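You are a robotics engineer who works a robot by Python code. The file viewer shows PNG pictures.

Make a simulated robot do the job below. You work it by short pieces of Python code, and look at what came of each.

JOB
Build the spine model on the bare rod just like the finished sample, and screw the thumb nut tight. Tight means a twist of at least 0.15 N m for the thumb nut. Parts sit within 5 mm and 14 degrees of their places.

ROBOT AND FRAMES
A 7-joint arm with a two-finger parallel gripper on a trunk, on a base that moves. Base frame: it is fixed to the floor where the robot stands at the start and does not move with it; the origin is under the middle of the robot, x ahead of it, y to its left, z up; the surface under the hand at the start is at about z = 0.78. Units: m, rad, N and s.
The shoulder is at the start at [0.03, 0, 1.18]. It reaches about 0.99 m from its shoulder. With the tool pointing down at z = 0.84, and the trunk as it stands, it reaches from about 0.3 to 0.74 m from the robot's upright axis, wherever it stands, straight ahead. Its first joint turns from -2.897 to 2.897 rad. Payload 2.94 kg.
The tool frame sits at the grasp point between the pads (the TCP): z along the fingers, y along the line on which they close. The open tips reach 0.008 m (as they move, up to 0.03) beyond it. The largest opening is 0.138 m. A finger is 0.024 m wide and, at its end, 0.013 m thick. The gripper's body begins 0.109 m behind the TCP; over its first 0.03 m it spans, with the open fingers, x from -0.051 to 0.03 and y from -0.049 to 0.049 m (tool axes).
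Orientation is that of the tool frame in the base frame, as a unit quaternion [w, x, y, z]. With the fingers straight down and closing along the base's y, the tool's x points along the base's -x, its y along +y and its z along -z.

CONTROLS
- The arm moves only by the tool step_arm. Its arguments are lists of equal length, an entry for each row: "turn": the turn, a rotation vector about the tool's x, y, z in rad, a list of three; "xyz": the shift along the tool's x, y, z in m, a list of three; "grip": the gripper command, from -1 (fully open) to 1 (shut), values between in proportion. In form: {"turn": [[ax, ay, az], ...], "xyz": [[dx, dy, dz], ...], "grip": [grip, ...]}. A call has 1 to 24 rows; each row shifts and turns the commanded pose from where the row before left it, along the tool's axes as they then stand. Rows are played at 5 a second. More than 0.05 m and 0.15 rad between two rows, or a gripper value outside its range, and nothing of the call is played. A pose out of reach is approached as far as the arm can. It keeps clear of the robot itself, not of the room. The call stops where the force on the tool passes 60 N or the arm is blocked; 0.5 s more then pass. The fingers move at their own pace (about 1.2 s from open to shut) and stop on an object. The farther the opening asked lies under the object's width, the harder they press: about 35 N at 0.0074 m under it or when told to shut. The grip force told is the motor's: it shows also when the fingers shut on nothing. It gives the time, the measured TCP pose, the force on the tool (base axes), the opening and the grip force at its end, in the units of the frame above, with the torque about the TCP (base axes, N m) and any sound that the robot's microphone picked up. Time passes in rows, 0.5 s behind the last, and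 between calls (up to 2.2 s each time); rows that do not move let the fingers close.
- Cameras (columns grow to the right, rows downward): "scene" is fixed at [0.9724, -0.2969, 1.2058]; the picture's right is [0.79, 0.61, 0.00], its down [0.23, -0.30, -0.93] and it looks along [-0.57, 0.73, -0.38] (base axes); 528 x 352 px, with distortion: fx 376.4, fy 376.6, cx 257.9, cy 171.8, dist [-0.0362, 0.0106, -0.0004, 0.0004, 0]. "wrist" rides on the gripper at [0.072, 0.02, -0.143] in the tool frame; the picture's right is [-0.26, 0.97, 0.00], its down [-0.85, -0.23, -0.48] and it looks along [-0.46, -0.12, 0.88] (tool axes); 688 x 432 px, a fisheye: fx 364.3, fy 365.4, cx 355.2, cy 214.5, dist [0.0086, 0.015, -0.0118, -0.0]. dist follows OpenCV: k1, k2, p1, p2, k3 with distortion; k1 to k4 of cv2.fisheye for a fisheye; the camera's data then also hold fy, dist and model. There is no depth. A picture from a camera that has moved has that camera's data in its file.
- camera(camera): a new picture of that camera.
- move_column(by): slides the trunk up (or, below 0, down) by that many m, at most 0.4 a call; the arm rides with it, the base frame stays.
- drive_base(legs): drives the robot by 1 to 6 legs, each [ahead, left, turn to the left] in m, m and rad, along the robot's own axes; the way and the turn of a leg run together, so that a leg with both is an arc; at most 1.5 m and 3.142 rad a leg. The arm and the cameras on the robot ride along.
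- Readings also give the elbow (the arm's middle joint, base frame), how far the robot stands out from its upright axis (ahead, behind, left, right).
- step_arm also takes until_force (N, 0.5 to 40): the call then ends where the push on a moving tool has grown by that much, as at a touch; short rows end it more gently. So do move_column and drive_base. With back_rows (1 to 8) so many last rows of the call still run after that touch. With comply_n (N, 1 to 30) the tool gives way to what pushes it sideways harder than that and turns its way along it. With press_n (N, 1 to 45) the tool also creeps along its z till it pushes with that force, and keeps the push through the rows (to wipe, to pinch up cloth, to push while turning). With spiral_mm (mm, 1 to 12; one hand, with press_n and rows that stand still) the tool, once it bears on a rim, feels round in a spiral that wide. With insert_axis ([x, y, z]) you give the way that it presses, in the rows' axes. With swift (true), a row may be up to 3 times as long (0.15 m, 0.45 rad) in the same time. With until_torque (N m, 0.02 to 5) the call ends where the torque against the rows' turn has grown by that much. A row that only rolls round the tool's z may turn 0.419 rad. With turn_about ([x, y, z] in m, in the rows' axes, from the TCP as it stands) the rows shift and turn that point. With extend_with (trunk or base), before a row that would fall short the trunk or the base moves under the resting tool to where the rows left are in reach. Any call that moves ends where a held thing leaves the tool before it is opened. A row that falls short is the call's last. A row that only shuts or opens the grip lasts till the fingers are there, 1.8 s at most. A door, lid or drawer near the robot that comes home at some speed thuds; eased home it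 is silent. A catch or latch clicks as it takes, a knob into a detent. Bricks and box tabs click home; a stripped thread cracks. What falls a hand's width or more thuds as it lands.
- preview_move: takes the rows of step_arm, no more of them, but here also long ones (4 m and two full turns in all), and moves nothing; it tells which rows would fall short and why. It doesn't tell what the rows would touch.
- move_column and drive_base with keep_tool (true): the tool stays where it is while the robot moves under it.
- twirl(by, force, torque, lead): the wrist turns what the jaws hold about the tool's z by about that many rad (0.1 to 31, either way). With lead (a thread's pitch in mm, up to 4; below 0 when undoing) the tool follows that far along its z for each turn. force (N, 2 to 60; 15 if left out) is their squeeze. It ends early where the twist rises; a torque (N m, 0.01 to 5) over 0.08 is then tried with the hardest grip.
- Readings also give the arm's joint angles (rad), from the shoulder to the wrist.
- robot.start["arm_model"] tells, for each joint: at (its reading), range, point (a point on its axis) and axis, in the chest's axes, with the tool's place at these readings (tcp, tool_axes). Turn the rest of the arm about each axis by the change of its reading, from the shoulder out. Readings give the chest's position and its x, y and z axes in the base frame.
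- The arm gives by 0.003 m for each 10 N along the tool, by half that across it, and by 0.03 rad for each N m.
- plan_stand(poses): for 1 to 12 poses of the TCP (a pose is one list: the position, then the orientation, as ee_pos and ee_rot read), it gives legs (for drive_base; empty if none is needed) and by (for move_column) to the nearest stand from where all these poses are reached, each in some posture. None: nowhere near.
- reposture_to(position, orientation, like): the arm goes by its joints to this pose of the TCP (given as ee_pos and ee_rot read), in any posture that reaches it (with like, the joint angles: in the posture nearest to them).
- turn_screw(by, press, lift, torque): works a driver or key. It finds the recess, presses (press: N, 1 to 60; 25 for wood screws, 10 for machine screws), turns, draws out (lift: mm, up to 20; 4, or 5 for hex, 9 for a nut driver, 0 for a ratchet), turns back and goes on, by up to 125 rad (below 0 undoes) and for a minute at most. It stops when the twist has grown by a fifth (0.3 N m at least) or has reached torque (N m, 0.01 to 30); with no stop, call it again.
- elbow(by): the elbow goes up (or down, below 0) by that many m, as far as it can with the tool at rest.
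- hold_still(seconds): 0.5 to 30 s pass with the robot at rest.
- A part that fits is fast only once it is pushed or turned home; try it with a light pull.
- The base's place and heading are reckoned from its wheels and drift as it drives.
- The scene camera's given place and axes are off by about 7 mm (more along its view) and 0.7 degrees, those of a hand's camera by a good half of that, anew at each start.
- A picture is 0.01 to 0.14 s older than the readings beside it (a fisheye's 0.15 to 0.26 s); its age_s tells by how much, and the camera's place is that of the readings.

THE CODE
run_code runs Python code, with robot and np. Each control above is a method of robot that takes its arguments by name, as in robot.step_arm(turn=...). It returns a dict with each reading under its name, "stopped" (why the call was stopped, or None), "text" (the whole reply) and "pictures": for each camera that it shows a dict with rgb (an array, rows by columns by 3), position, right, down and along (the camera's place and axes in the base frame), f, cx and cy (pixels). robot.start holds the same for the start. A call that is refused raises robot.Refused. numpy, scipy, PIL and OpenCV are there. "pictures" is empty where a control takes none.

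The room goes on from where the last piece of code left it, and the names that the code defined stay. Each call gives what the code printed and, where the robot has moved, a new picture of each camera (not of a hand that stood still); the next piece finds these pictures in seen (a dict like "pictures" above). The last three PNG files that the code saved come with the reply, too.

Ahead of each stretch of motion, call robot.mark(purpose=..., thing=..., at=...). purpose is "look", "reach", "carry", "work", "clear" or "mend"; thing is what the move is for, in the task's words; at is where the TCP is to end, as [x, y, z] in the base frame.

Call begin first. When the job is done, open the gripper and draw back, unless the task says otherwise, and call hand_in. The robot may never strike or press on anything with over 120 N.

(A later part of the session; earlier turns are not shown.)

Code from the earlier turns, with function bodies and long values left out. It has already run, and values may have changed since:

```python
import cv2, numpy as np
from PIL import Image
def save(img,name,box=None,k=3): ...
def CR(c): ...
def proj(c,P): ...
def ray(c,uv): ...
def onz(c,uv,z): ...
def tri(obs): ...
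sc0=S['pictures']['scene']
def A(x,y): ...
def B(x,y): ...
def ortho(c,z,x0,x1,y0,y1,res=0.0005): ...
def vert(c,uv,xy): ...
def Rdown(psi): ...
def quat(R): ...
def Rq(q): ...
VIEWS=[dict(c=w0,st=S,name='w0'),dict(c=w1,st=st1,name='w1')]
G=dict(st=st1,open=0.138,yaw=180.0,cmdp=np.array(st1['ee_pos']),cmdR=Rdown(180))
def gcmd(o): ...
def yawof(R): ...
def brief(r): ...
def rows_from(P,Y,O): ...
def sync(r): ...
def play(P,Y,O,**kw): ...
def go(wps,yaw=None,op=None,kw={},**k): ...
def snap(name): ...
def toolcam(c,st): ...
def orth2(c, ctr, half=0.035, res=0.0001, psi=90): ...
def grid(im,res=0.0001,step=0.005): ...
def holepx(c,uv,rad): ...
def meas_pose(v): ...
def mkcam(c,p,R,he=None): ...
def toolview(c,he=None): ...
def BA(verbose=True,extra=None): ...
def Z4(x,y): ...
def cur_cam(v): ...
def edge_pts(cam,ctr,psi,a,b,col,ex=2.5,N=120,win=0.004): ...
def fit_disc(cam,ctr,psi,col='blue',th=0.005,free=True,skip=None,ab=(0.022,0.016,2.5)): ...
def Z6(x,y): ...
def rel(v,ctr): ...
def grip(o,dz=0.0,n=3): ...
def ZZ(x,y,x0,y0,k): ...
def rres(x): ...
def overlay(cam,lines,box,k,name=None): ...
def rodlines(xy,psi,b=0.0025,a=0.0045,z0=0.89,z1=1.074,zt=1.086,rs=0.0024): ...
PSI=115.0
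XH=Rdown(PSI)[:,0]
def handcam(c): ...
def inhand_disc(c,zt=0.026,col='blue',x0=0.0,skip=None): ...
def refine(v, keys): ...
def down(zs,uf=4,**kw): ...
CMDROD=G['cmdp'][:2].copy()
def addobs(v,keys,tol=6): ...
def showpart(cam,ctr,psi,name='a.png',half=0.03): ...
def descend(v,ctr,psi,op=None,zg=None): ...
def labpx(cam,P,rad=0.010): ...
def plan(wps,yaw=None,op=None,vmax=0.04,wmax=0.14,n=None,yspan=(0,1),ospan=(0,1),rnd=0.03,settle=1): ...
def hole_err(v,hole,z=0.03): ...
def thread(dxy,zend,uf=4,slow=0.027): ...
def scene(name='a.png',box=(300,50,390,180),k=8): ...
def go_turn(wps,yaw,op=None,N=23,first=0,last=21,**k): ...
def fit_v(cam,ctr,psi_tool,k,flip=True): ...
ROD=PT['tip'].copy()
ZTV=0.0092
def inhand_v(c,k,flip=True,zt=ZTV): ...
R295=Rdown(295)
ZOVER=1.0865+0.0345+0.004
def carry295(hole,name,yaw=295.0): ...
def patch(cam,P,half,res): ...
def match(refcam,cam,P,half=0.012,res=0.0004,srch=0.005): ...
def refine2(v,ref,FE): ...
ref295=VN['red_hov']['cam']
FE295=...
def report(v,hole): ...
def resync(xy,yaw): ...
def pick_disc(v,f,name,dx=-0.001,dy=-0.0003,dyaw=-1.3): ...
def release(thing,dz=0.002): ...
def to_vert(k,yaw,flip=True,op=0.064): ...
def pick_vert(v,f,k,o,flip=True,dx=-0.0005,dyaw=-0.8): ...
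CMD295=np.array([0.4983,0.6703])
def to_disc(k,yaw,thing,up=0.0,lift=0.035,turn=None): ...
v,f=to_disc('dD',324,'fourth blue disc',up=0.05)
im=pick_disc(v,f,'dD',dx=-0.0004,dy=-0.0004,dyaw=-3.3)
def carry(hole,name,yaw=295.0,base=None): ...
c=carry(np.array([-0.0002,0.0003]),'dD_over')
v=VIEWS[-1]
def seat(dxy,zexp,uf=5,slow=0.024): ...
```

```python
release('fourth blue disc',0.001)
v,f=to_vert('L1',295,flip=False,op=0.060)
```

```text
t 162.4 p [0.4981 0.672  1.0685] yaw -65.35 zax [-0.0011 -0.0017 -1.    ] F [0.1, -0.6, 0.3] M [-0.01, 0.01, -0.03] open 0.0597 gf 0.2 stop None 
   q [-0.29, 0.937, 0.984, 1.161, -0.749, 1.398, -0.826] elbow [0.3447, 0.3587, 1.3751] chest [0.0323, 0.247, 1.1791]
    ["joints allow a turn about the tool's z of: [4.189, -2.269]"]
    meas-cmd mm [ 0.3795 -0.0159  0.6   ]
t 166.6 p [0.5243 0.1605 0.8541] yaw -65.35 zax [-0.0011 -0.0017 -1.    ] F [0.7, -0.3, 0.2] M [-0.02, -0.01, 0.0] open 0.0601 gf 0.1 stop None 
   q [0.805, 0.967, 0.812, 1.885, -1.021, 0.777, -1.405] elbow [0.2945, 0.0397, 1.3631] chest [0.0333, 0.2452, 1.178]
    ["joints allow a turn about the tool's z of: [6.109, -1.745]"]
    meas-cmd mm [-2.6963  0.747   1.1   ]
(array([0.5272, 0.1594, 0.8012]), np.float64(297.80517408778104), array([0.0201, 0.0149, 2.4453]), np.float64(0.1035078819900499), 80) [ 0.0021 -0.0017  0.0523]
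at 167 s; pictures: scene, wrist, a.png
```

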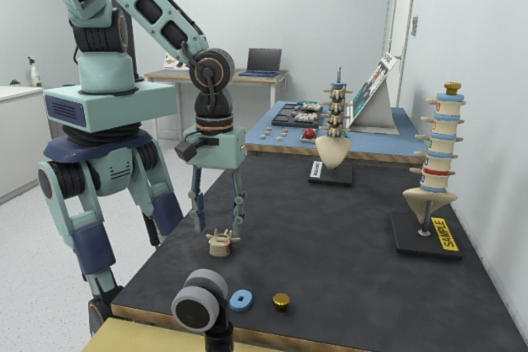

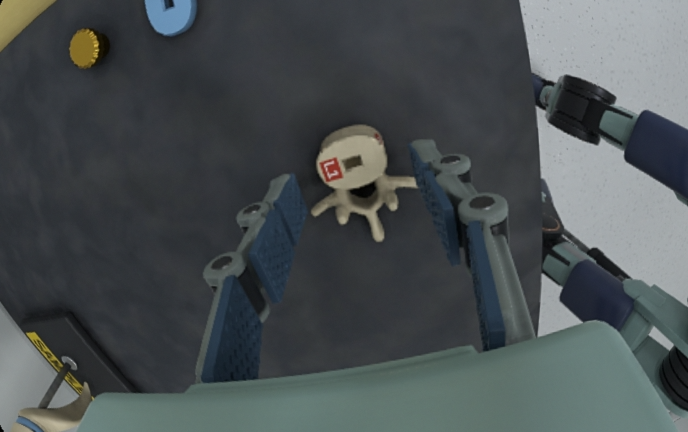

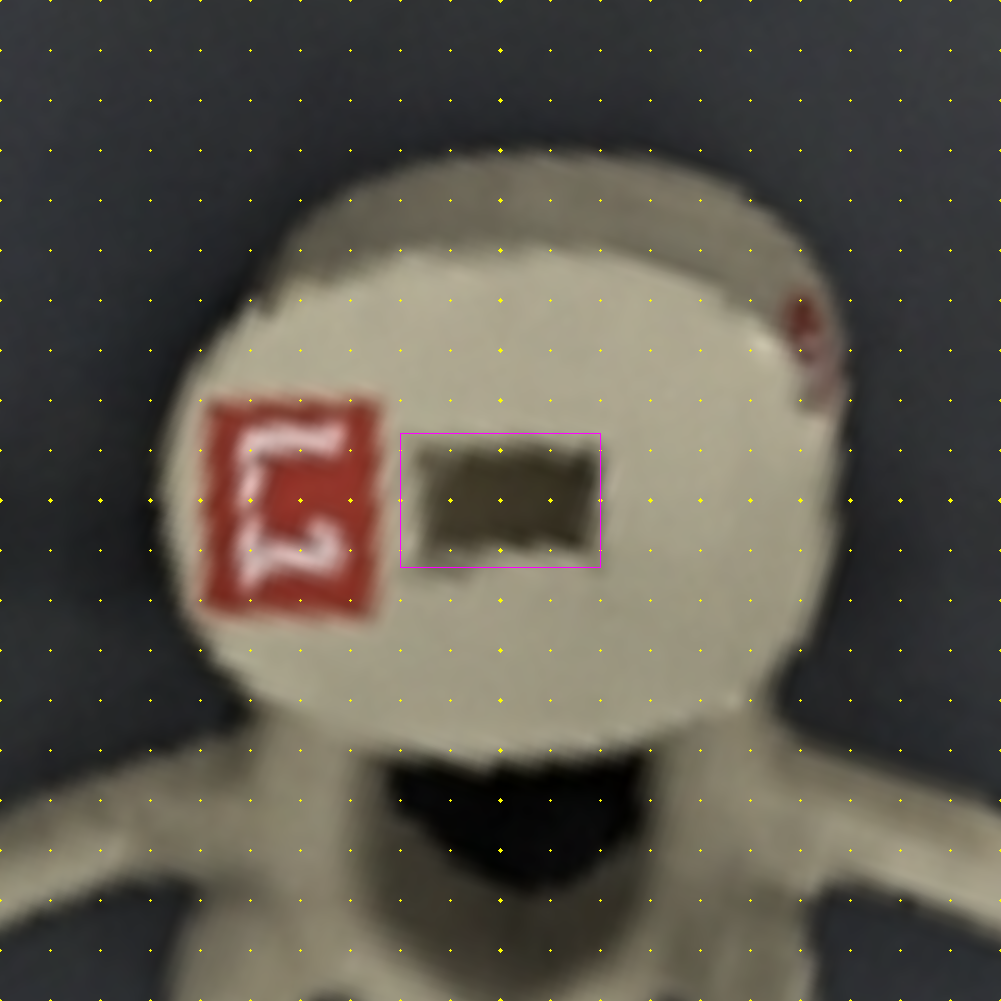

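```python
im,fh=pick_vert(v,f,'L1',0.0362,flip=False,dx=0.0002,dyaw=-0.6)
robot.mark(purpose='carry',thing='vertebra L1',at=[0.499,0.671,1.078])
hover=np.r_[CMDROD,1.0865+0.0345+0.012]-0.028*XH;p0=G['cmdp'].copy()
pl=go_turn([p0+[0,0,0.08],hover-0.17*XH,hover],115,N=23,first=0,last=23,vmax=0.046,rnd=0.07)
r=play(*pl)
c=snap('L1_hov');v=VIEWS[-1];cam=cur_cam(v)
Image.fromarray(np.hstack([im[200:800,100:900],showpart(handcam(c),[0,0,-ZTV],90,None)[200:800,100:900]])).save('a.png')
L=rodlines(ROD[:2],PSI,0.0025,0.0042,z0=1.043);overlay(cam,L,(310,75,380,150),12,'b.png');
```

```text
t 167.9 p [0.5272 0.1593 0.8105] yaw -63.09 zax [-0.0045  0.0004 -1.    ] F [-0.5, -0.5, 0.2] M [0.01, 0.01, -0.02] open 0.0595 gf 0.1 stop None 
   q [0.757, 1.051, 0.742, 1.845, -1.087, 0.726, -1.41] elbow [0.3143, 0.0406, 1.3364] chest [0.0333, 0.2452, 1.178]
    ["joints allow a turn about the tool's z of: [6.109, -1.745]"]
    meas-cmd mm [-2.1828  0.9545  0.6257]
(array([ 0.0003, -0.0002, -0.0092]), np.float64(89.97593481801037), array([0.0197, 0.0152, 2.4441]), np.float64(0.06718108792821763), 78)
t 169.1 p [0.5272 0.1593 0.8106] yaw -63.09 zax [-0.0045  0.0004 -1.    ] F [-0.2, -1.0, 0.7] M [0.02, 0.0, -0.02] open 0.0404 gf 13.2 stop None 
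   q [0.757, 1.051, 0.74, 1.847, -1.087, 0.724, -1.408] elbow [0.3143, 0.0406, 1.3364] chest [0.0333, 0.2452, 1.178]
    ['mean force: [-0.03, 0.0, -0.18]', "joints allow a turn about the tool's z of: [6.109, -1.745]"]
    meas-cmd mm [-2.1828  0.9545  0.7257]
(array([ 0.0001, -0.001 , -0.0092]), np.float64(90.43163677578663), array([0.0193, 0.0155, 2.4954]), np.float64(0.0762273720033388), 77) tcp z 0.809808973657167
rows 24 max turn 0.14346548012777835
t 174.4 p [0.5106 0.6442 1.1342] yaw 114.91 zax [-0.0034  0.0022 -1.    ] F [0.2, 0.5, 0.3] M [0.03, -0.01, 0.03] open 0.0404 gf 13.4 stop None 
   q [-0.503, 0.702, 0.417, 1.091, -0.265, 1.4, 2.014] elbow [0.2788, 0.381, 1.4339] chest [0.0337, 0.2451, 1.1787]
    ["joints allow a turn about the tool's z of: [1.047, -5.411]"]
    meas-cmd mm [-0.0333 -0.6234  1.2   ]
at 174 s; pictures: scene, wrist, a.png, b.png
```

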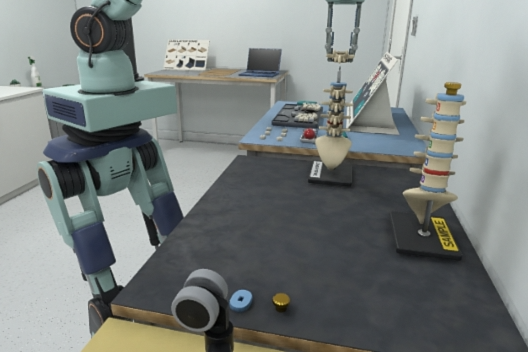

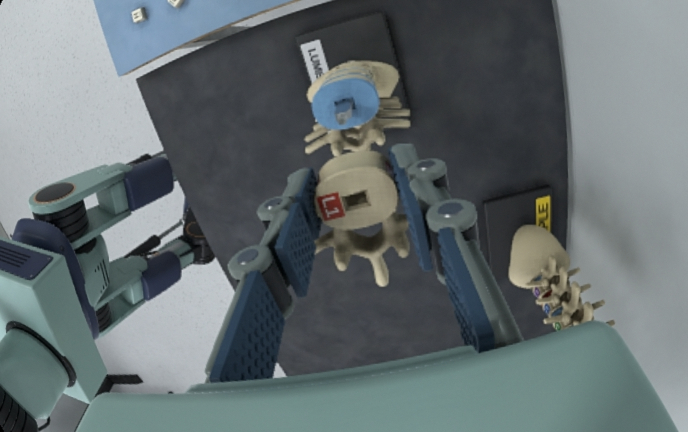

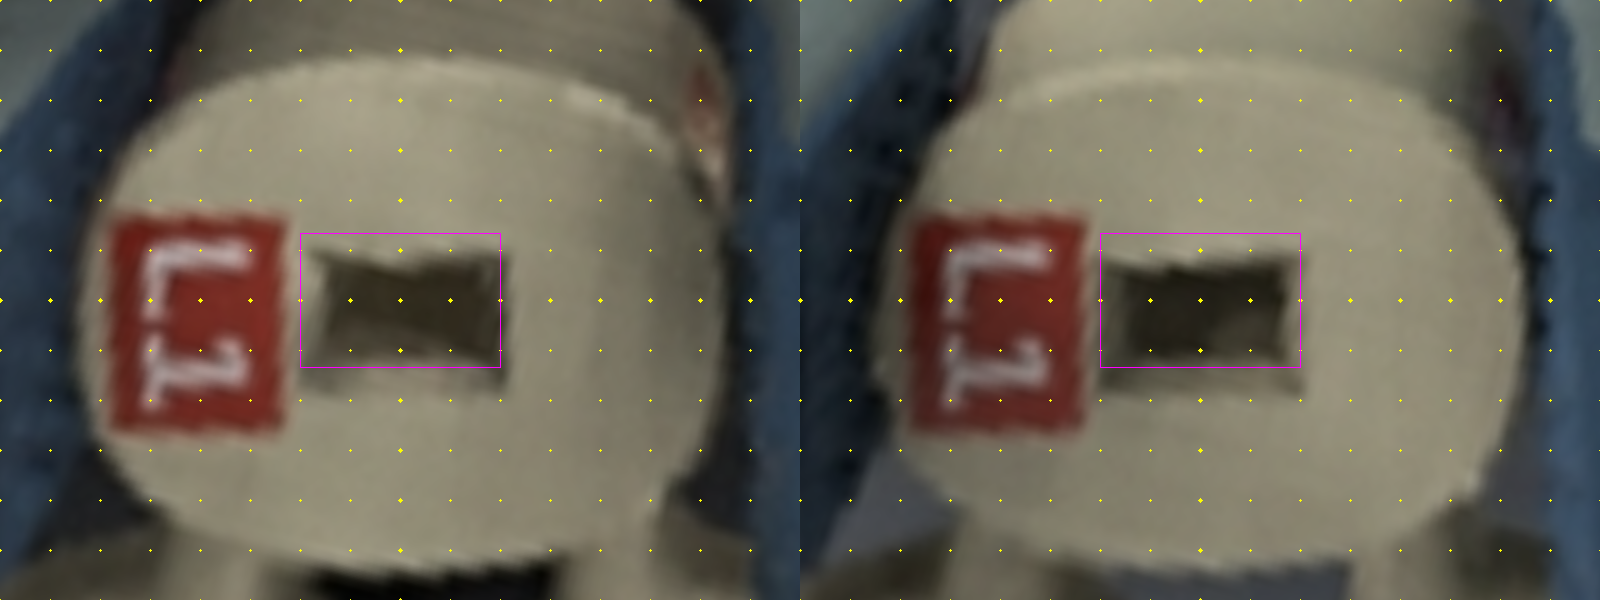

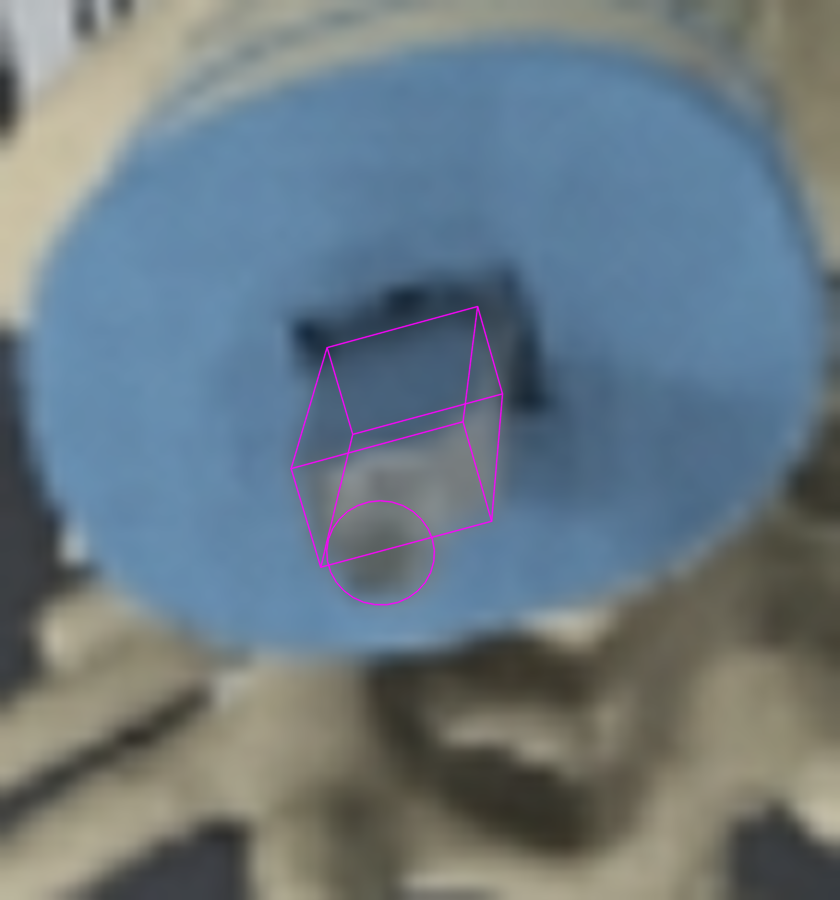

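```python
VN={v['name']:v for v in VIEWS};ref115=VN['L5_hov3']['cam']
FE115=[onz(ref115,uv,z)[0] for uv,z in [((138,16),.82),((302,46),.789),((318,42),.789),((313,56),.789),((120,76),.808),((137,80),.777),((544,207),.789),((546,197),.789),((551,189),.789),((382,15),.789)]]
v=VIEWS[-1];hole=np.array([-0.0012,0.0002]);R115=Rdown(115);CMD115=np.array([0.4986,0.6702])
refine2(v,ref115,FE115);e=report(v,hole)
tipw=onz(v['cam'],ZZ(386,550,310,75,12),ROD[2])[0];print((tipw-ROD)*1000)
t1=G['cmdp'][:2]+e;t2=CMD115-(R115@np.r_[hole,0])[:2];print(t1,t2)
tgt=np.r_[0.5*(t1+t2),1.0865+0.0345+0.003]
r=go([np.r_[tgt[:2],G['cmdp'][2]-0.003],tgt],yaw=115.2,vmax=0.014,rnd=0.01)
c=snap('L1_over');v=VIEWS[-1];refine2(v,ref115,FE115);e=report(v,hole)
for n,h in (('rod3',(0,0)),('L5_over',(-0.0023,0.0002))): refine2(VN[n],ref115,FE115);report(VN[n],np.array(h))
```

```text
L1_hov n 10 d [-0.  -0.1  0.3 -0.2 -0.7  1.3] rms 0.08
   err tool mm 29.31 -0.27 pose-cmd [0.5655 0.2571 1.5997] yaw 114.96
[0.2431 0.0778 0.    ]
[0.498  0.6713] [0.4979 0.6712]
t 175.9 p [0.4989 0.6723 1.1251] yaw 114.91 zax [-0.0017  0.0011 -1.    ] F [0.1, -0.1, -0.9] M [0.03, 0.0, -0.02] open 0.0404 gf 14.1 stop None 
   q [-0.545, 0.742, 0.445, 1.054, -0.297, 1.405, 2.07] elbow [0.2848, 0.3985, 1.4221] chest [0.0337, 0.2451, 1.1782]
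    ["joints allow a turn about the tool's z of: [1.047, -5.411]"]
    meas-cmd mm [0.9325 1.0583 1.1   ]
L1_over n 10 d [-0.9 -0.4 -0.2 -0.3  0.1  0.6] rms 0.14
   err tool mm -1.21 -0.03 pose-cmd [0.1237 1.4324 0.7959] yaw 114.96
rod3 n 10 d [-0.2 -0.5 -0.1 -0.8  0.   0. ] rms 0.18
   err tool mm -0.25 -0.21 pose-cmd [ 0.4701  0.6468 -0.4647] yaw 114.94
L5_over n 10 d [ 0.  -0.4  1.3 -0.4 -0.2  1.4] rms 0.24
   err tool mm -0.52 -0.87 pose-cmd [ 0.9967  0.7724 -0.0203] yaw 115.26
at 176 s; pictures: scene, wrist
```

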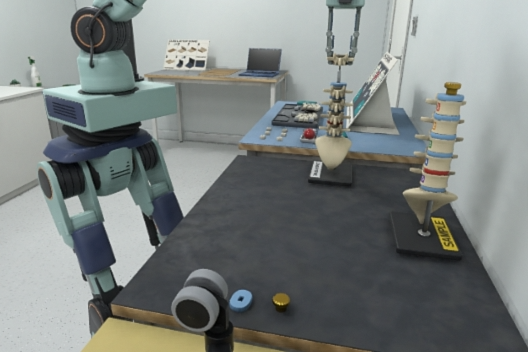

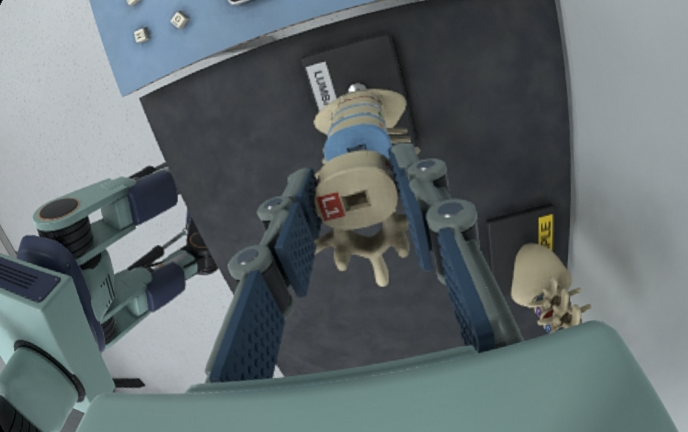

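```python
r=seat(R115@np.array([-0.0006,0.0001,0]),1.0755)
scene(box=(300,40,390,170));
```

```text
t 180.2 p [0.4991 0.6717 1.0765] yaw 114.91 zax [-0.0017  0.0011 -1.    ] F [-0.3, 0.8, 0.2] M [-0.01, 0.0, 0.01] open 0.0404 gf 13.7 stop stopped in row 19: the force on the tool changed by as much as was asked; the commanded pose now lies on the row's line, as far along as the tool got 
   q [-0.539, 0.766, 0.426, 1.15, -0.3, 1.285, 2.08] elbow [0.2915, 0.3999, 1.4167] chest [0.0336, 0.2451, 1.1782]
    ["joints allow a turn about the tool's z of: [1.047, -5.411]", "stopped in row 19: the force on the tool changed by as much as was asked; the commanded pose now lies on the row's line, as far along as the tool got"]
    meas-cmd mm [0. 0. 0.]
cmd [0.4983 0.6707 1.0762]
at 180 s; pictures: scene, wrist, a.png
```

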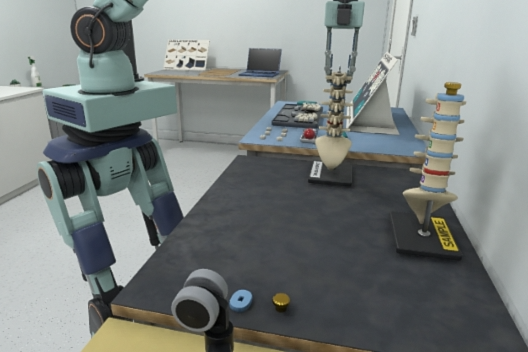

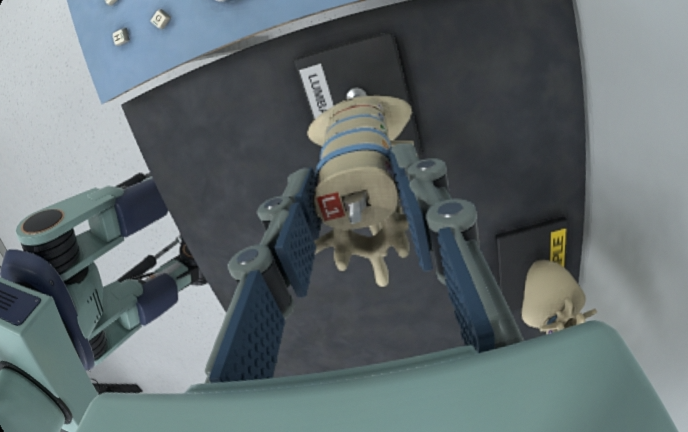

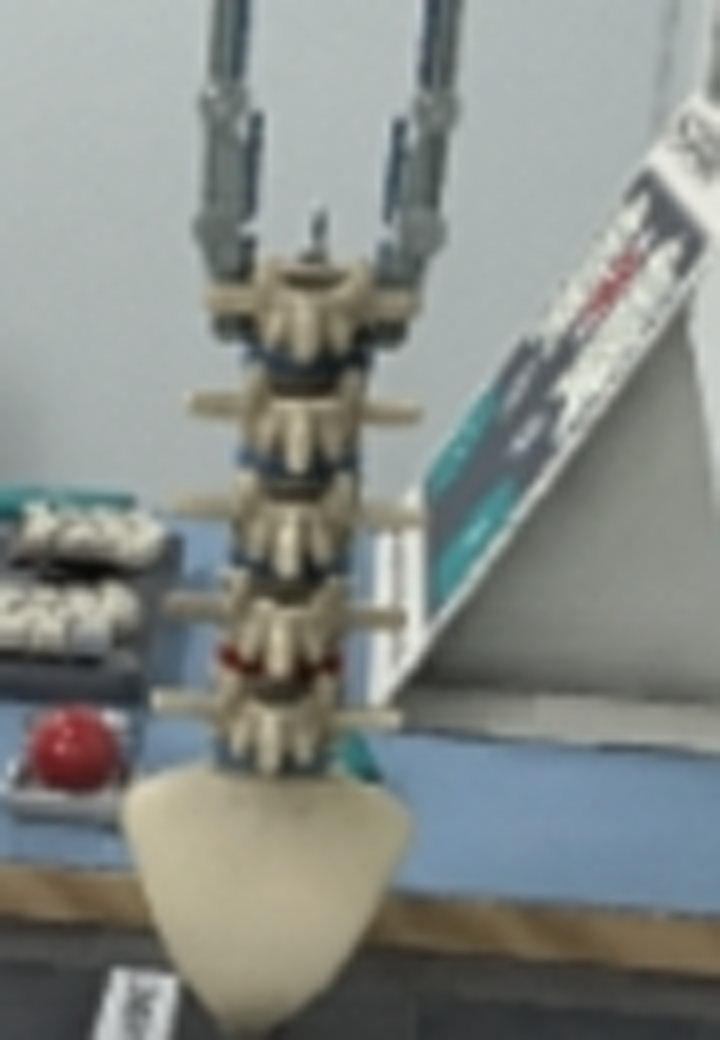

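```python
release('vertebra L1',0.001)
v,f=to_disc('dE',198,'top blue disc',up=0.05)
```

```text
t 181.1 p [0.4991 0.6717 1.0765] yaw 114.91 zax [-0.0017  0.0011 -1.    ] F [0.0, -0.5, 0.2] M [0.02, 0.02, 0.03] open 0.0603 gf 0.1 stop None 
   q [-0.539, 0.766, 0.426, 1.15, -0.3, 1.285, 2.08] elbow [0.2915, 0.3999, 1.4167] chest [0.0337, 0.2451, 1.1782]
    ["joints allow a turn about the tool's z of: [1.047, -5.411]"]
    meas-cmd mm [ 0.7883  0.9598 -0.7   ]
t 185.5 p [0.6497 0.0762 0.837 ] yaw -162.51 zax [-0.0003  0.002  -1.    ] F [0.2, -0.6, -0.5] M [-0.05, 0.01, -0.02] open 0.0603 gf 0.0 stop None 
   q [0.579, 1.14, 0.531, 1.253, -0.62, 0.909, -0.232] elbow [0.3567, 0.0746, 1.3012] chest [0.0337, 0.2441, 1.1785]
    ["joints allow a turn about the tool's z of: [4.014, -2.967]"]
    meas-cmd mm [-2.3378 -0.2833 -1.    ]
(array([0.6518, 0.0775, 0.7845]), np.float64(199.64071371410412), array([0.0215, 0.0167, 2.4562]), np.float64(0.10989920170085621), 120) [-0.0015  0.0002  0.0525]
at 186 s; pictures: scene, wrist, a.png
```

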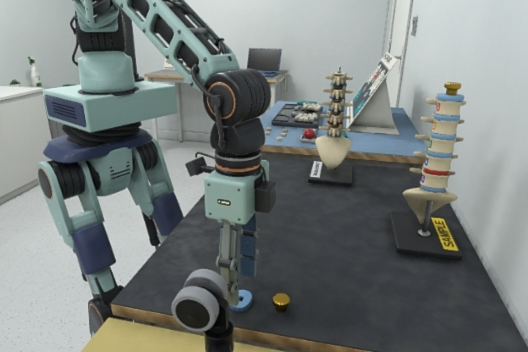

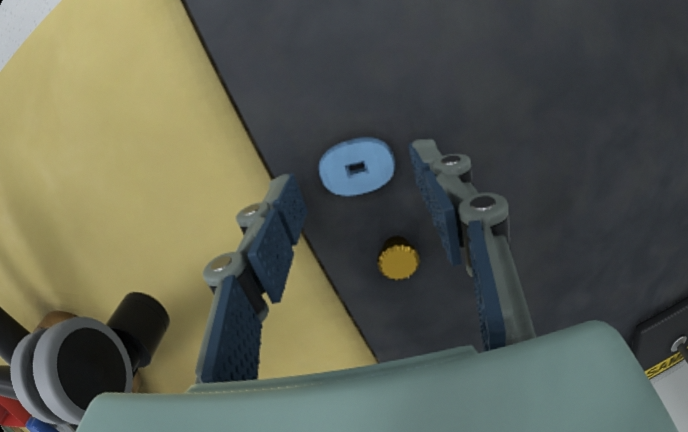

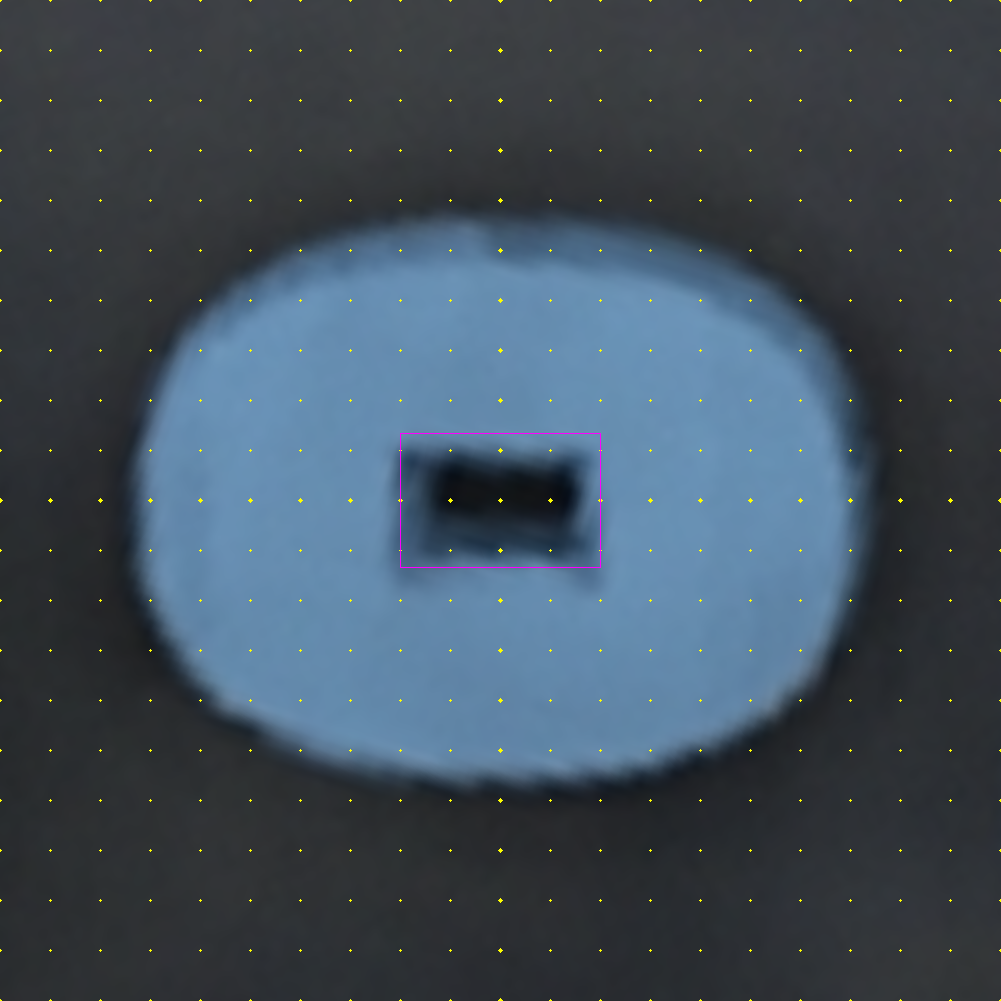

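```python
im=pick_disc(v,f,'dE',dx=-0.001,dy=-0.0002,dyaw=-1.2);print('tcp z',meas_pose(VIEWS[-1])[0][2])
fh,hc=inhand_disc(VIEWS[-1]['c'],0.0258);hole=np.array([fh[0][1]-0.0009,0.0002])
robot.mark(purpose='carry',thing='top blue disc',at=[0.499,0.671,1.102])
def carry(hole,name,yaw=295.0,base=None,zover=None,yspan=(0.2,0.85)):
    base=CMD295 if base is None else base
    over=np.r_[base-(Rdown(yaw)@np.r_[hole,0])[:2],zover or ZOVER];p0=G['cmdp'].copy()
    d=(p0-over)[:2];d/=np.linalg.norm(d);a=over+np.r_[d*0.18,0.012]
    r=go([p0+[0,0,0.07],a,over+[0,0,0.012],over],yaw=yaw,yspan=yspan,vmax=0.046,wmax=0.148,rnd=0.06)
    return snap(name)
c=carry(hole,'dE_over',zover=ZOVER+0.001);v=VIEWS[-1]
Image.fromarray(np.hstack([im[200:800,100:900],showpart(handcam(c),[0,0,-0.0258],90,None)[200:800,100:900]])).save('a.png')
refine2(v,ref295,FE295);e=report(v,hole);print(hole,G['cmdp'])
```

```text
t 186.5 p [0.6526 0.0777 0.8104] yaw -161.36 zax [-0.0023  0.0016 -1.    ] F [0.3, 0.1, -0.1] M [-0.01, -0.02, 0.01] open 0.0603 gf 0.1 stop None 
   q [0.564, 1.194, 0.513, 1.223, -0.632, 0.885, -0.246] elbow [0.3666, 0.074, 1.2829] chest [0.0337, 0.2441, 1.1785]
    ["joints allow a turn about the tool's z of: [4.014, -2.967]"]
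    meas-cmd mm [-1.7795  0.4086 -0.9936]
(array([-0.0005,  0.0006, -0.0258]), np.float64(91.28083308170966), array([0.0213, 0.0166, 2.4626]), np.float64(0.08840565841643222), 86)
t 187.7 p [0.6525 0.0776 0.8102] yaw -161.36 zax [-0.0023  0.0016 -1.    ] F [0.1, -1.0, -0.6] M [0.0, -0.04, 0.02] open 0.045 gf 16.6 stop None 
   q [0.564, 1.192, 0.513, 1.225, -0.632, 0.883, -0.246] elbow [0.3666, 0.074, 1.2829] chest [0.0337, 0.2441, 1.1785]
    ['mean force: [0.02, -0.05, 0.14]', "joints allow a turn about the tool's z of: [4.014, -2.967]"]
    meas-cmd mm [-1.8795  0.3086 -1.1936]
(array([ 0.0005,  0.0003, -0.0258]), np.float64(90.62717282018421), array([0.0219, 0.0167, 2.4033]), np.float64(0.06029295561067876), 86)
tcp z 0.810157200333492
t 192.3 p [0.5    0.6713 1.1253] yaw -65.25 zax [-0.0022 -0.0034 -1.    ] F [-0.2, 0.5, 1.0] M [0.0, -0.01, -0.01] open 0.045 gf 16.8 stop None 
   q [-0.307, 0.895, 1.012, 1.058, -0.724, 1.522, -0.862] elbow [0.3324, 0.363, 1.3912] chest [0.0327, 0.2458, 1.1808]
    ["joints allow a turn about the tool's z of: [4.189, -2.269]"]
    meas-cmd mm [ 1.2636  1.4625 -0.7   ]
dE_over n 14 d [-0.  -0.2 -1.3 -2.4 -1.8 -1. ] rms 0.09
   err tool mm 0.36 0.36 pose-cmd [ 1.0795  0.9269 -1.3395] yaw -65.29
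[-0.0006  0.0002] [0.4987 0.6698 1.126 ]
at 192 s; pictures: scene, wrist, a.png
```

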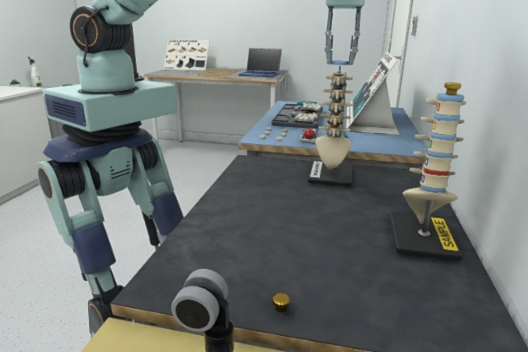

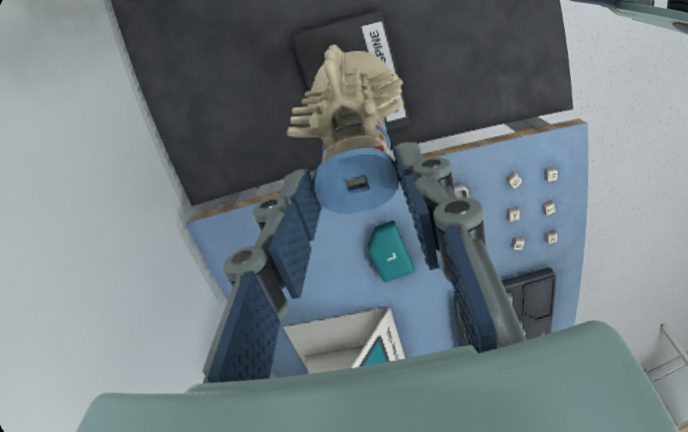

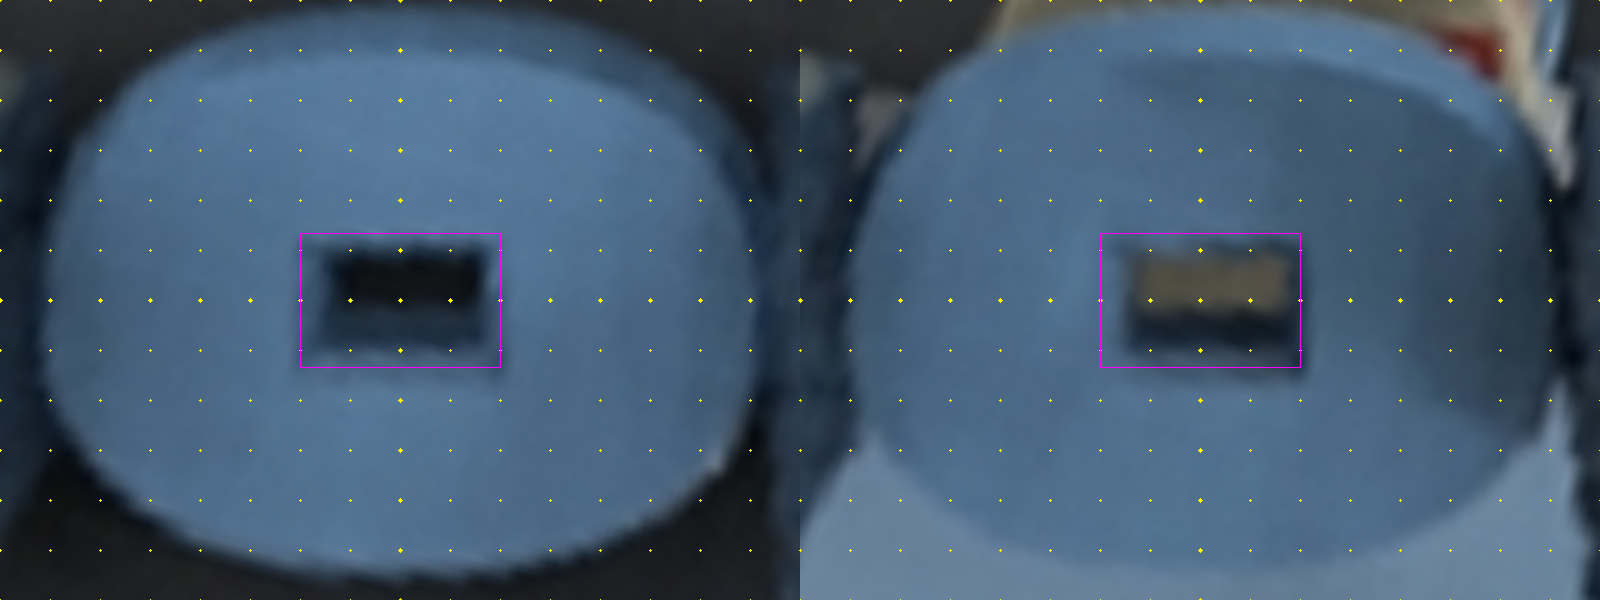

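```python
r=seat(R295@np.array([0.0,0.0002,0]),1.1015)
scene(box=(300,40,390,170));
VN={v['name']:v for v in VIEWS}
def crop(n,uv,h=28,k=9): return cv2.resize(cv2.getRectSubPix(VN[n]['c']['rgb'],(2*h+1,2*h+1),uv),None,fx=k,fy=k,interpolation=cv2.INTER_CUBIC)
Image.fromarray(np.hstack([crop('dE_hi',(398,259)),crop('dD_hi',(86,57)),crop('L5_at',(392,342))])).save('b.png')
save(sc0['rgb'],'c.png',(265,285,300,320),20)
```

```text
t 195.4 p [0.4986 0.6716 1.1022] yaw -65.25 zax [-0.0022 -0.0034 -1.    ] F [0.1, -0.4, 0.8] M [0.01, -0.01, 0.03] open 0.045 gf 16.6 stop stopped in row 13: the force on the tool changed by as much as was asked; the commanded pose now lies on the row's line, as far along as the tool got 
   q [-0.298, 0.909, 0.998, 1.105, -0.73, 1.468, -0.85] elbow [0.3354, 0.3601, 1.3869] chest [0.0327, 0.2457, 1.1808]
    ["joints allow a turn about the tool's z of: [4.189, -2.269]", "stopped in row 13: the force on the tool changed by as much as was asked; the commanded pose now lies on the row's line, as far along as the tool got"]
    meas-cmd mm [0. 0. 0.]
cmd [0.4986 0.6698 1.1019]
at 195 s; pictures: scene, wrist, a.png, b.png, c.png
```

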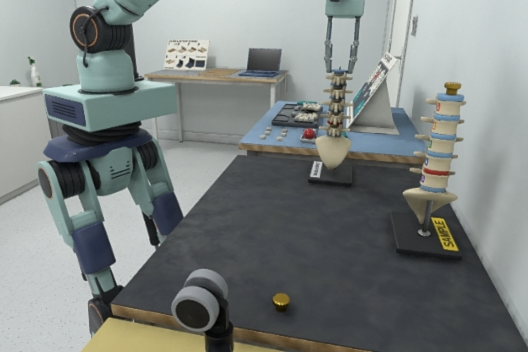

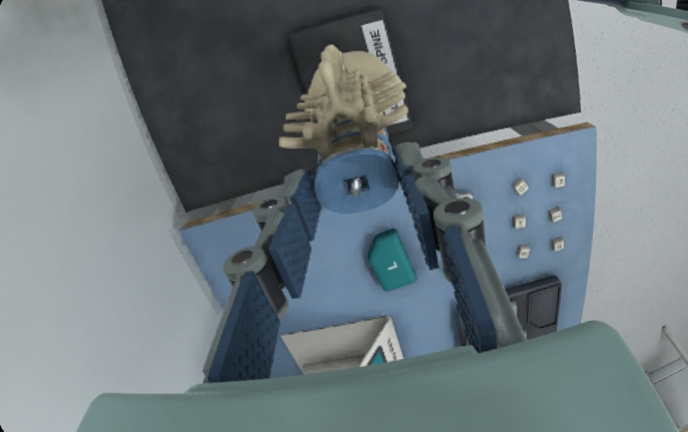

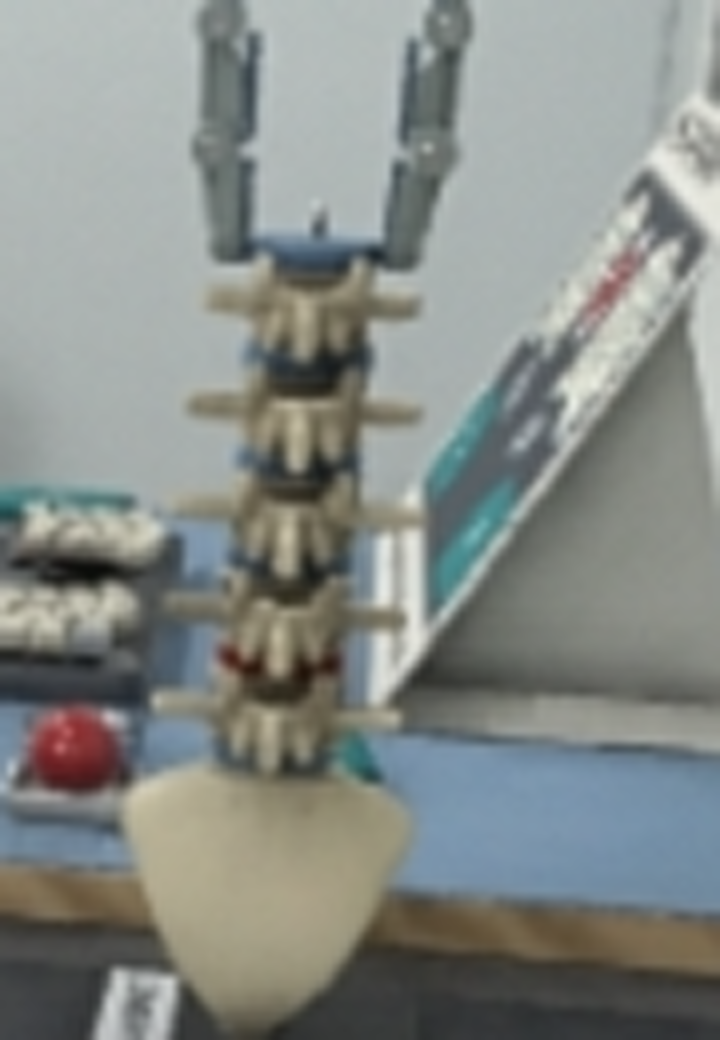

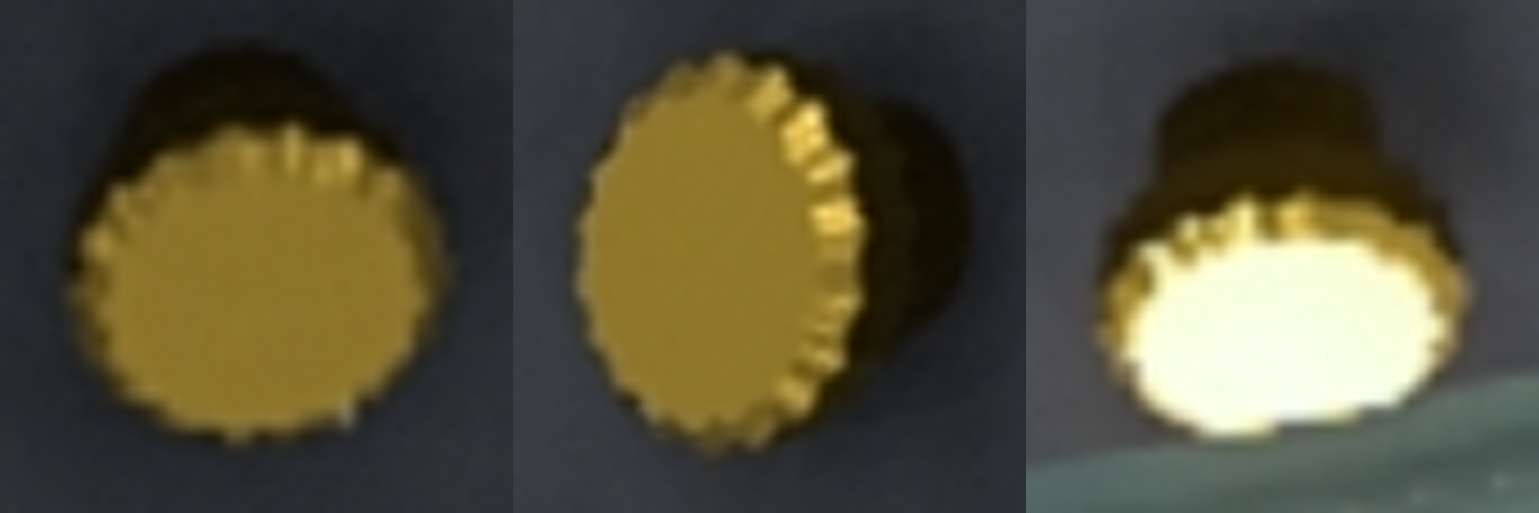

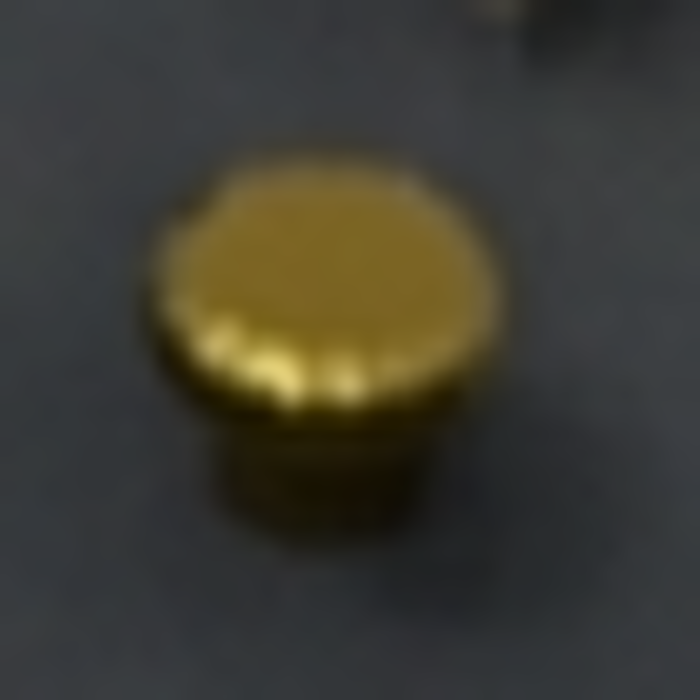

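```python
def cp(x,y,i,uv): return np.array(((x-513*i+.5)/9-.5-28+uv[0],(y+.5)/9-.5-28+uv[1]))
ob=[(cur_cam(VN['dE_hi']),cp(258,300,0,(398,259))),(cur_cam(VN['dD_hi']),cp(702,258,1,(86,57))),(cur_cam(VN['L5_at']),cp(1285,335,2,(392,342))),(cur_cam(VN['L5_hi']),ZZ(981,370,280,260,9))]
NUT,ee=tri(ob);print(NUT,ee)
def circ(c0,r,z):
    t=np.linspace(0,2*np.pi,40);return np.c_[c0[0]+r*np.cos(t),c0[1]+r*np.sin(t),np.full(40,z)]
def nutl(N): return [circ(N,0.0112,N[2]),circ(N,0.013,N[2]-0.0015),circ(N,0.013,N[2]-0.007),circ(N,0.0085,0.776)]
Image.fromarray(np.hstack([overlay(cur_cam(VN[n]),nutl(NUT),(u-28,w-28,u+29,w+29),9) for n,(u,w) in (('dE_hi',(398,259)),('dD_hi',(86,57)),('L5_at',(392,342)))])).save('a.png')
```

```text
[0.7101 0.1067 0.7958] [array([0.6, 0.1]), array([ 0.4, -0.6]), array([-0. ,  0.9]), array([ 0. , -0.6])]
at 195 s; pictures: a.png
```

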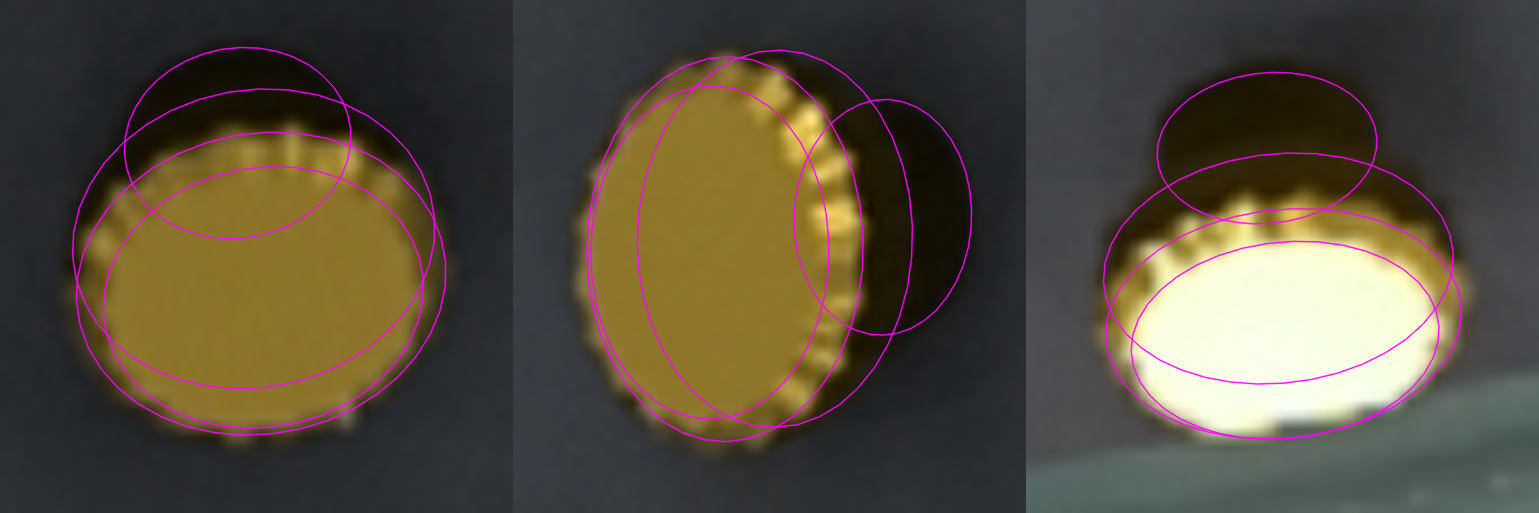

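```python
release('top blue disc',0.001)
p0=G['cmdp'].copy();robot.mark(purpose='reach',thing='thumb nut',at=[0.710,0.107,0.816])
q=NUT[:2]+[0.0018,0.0]
r=go([p0+[0,0,0.03],p0-0.13*XH+[0,0,0.025],np.r_[q,0.92],np.r_[q,0.845]],yaw=215,op=0.044,yspan=(0.15,0.8),ospan=(0.25,0.6),vmax=0.046,rnd=0.04)
c=snap('nut_hi');v=VIEWS[-1];cam=cur_cam(v);p,R=meas_pose(v);print(rel(v,NUT))
def shownut(cam,ctr,psi,name='a.png'):
    im=orth2(cam,ctr,psi=psi,half=0.02,res=0.00005);im=np.clip(255*(im/255.)**0.7,0,255).astype(np.uint8);im=grid(im,res=0.00005,step=0.002);n=im.shape[0]//2
    cv2.circle(im,(n,n),226,(255,0,255),1);cv2.circle(im,(n,n),270,(255,0,255),1)
    if name: Image.fromarray(im).save(name)
    return im
shownut(cam,NUT,yawof(R));
```

```text
t 196.1 p [0.4986 0.6716 1.1022] yaw -65.25 zax [-0.0022 -0.0034 -1.    ] F [-0.5, -0.4, -0.2] M [0.02, -0.01, 0.03] open 0.0597 gf 0.0 stop None 
   q [-0.298, 0.909, 0.998, 1.105, -0.73, 1.468, -0.85] elbow [0.3354, 0.3601, 1.3869] chest [0.0328, 0.2458, 1.1808]
    ["joints allow a turn about the tool's z of: [4.189, -2.269]"]
    meas-cmd mm [ 0.0449  1.8471 -0.7   ]
t 200.6 p [0.7096 0.1072 0.844 ] yaw -144.98 zax [ 0.0006 -0.0019 -1.    ] F [0.5, 0.7, -0.5] M [-0.03, 0.0, -0.03] open 0.0434 gf 0.0 stop None 
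   q [0.464, 1.274, 0.593, 0.939, -0.653, 1.086, -0.539] elbow [0.3857, 0.1071, 1.2557] chest [0.0325, 0.2453, 1.1756]
    ["joints allow a turn about the tool's z of: [4.014, -2.618]"]
    meas-cmd mm [-2.3102  0.496  -1.    ]
[-0.0001 -0.0005  0.0479]
at 201 s; pictures: scene, wrist, a.png
```

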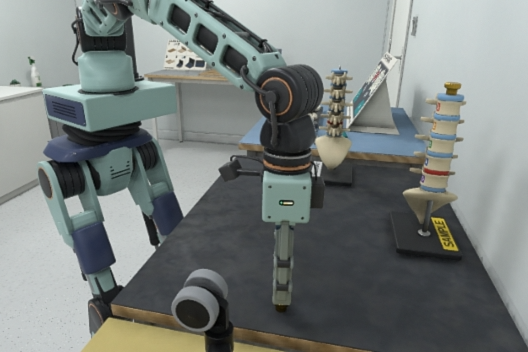

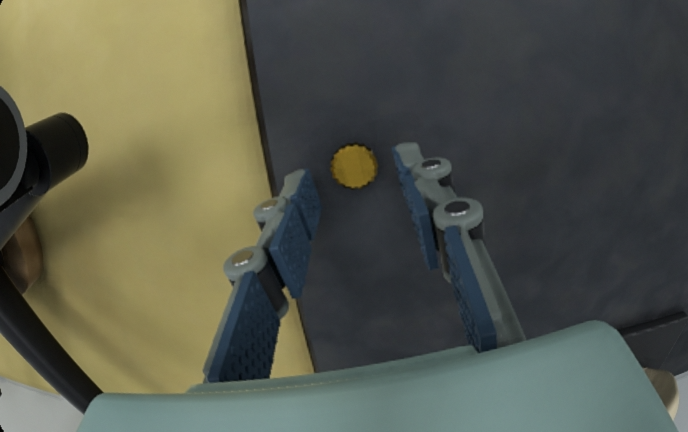

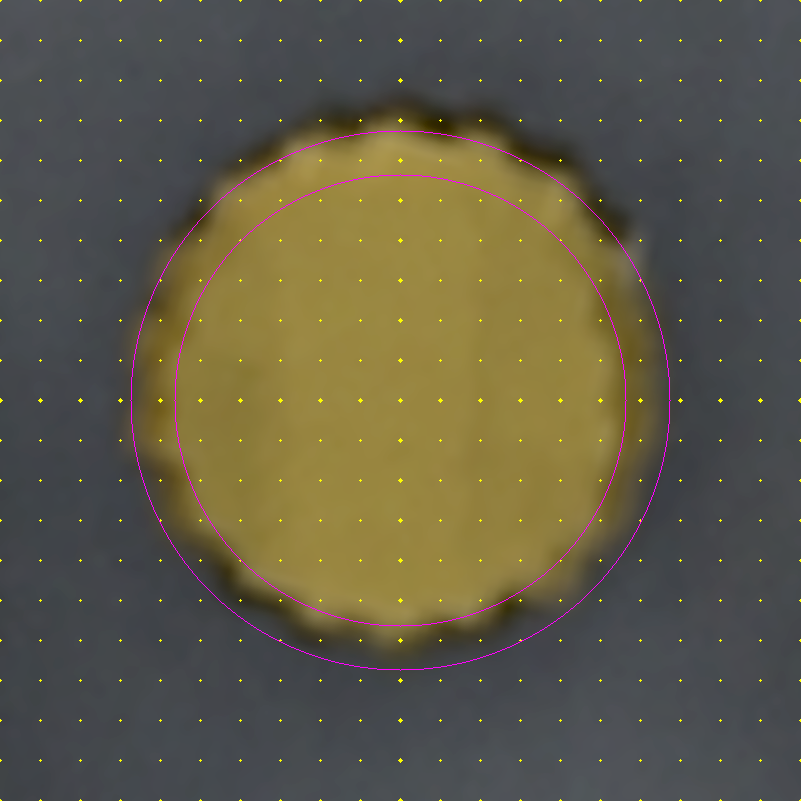

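```python
R=Rdown(215);ctr=NUT+0.00035*R[:,0]-0.0005*R[:,1]
r=descend(v,ctr,215,zg=0.8162)
c=snap('nut_at');v=VIEWS[-1];p,R=meas_pose(v);ZTN=p[2]-NUT[2];print(p,ZTN)
shownut(handcam(c),[0,0,-ZTN-0.0015],90);
```

```text
t 201.5 p [0.7102 0.1058 0.8162] yaw -145.45 zax [-0.0032 -0.0031 -1.    ] F [0.2, 0.5, -0.1] M [0.01, 0.0, -0.02] open 0.0434 gf 0.0 stop None 
   q [0.452, 1.328, 0.578, 0.902, -0.654, 1.063, -0.541] elbow [0.3903, 0.1063, 1.2352] chest [0.0326, 0.2453, 1.1758]
    ["joints allow a turn about the tool's z of: [4.014, -2.618]"]
    meas-cmd mm [-2.0989  0.1146 -1.2936]
[0.7106 0.1058 0.8168] 0.0209284944242053
at 201 s; pictures: scene, wrist, a.png
```

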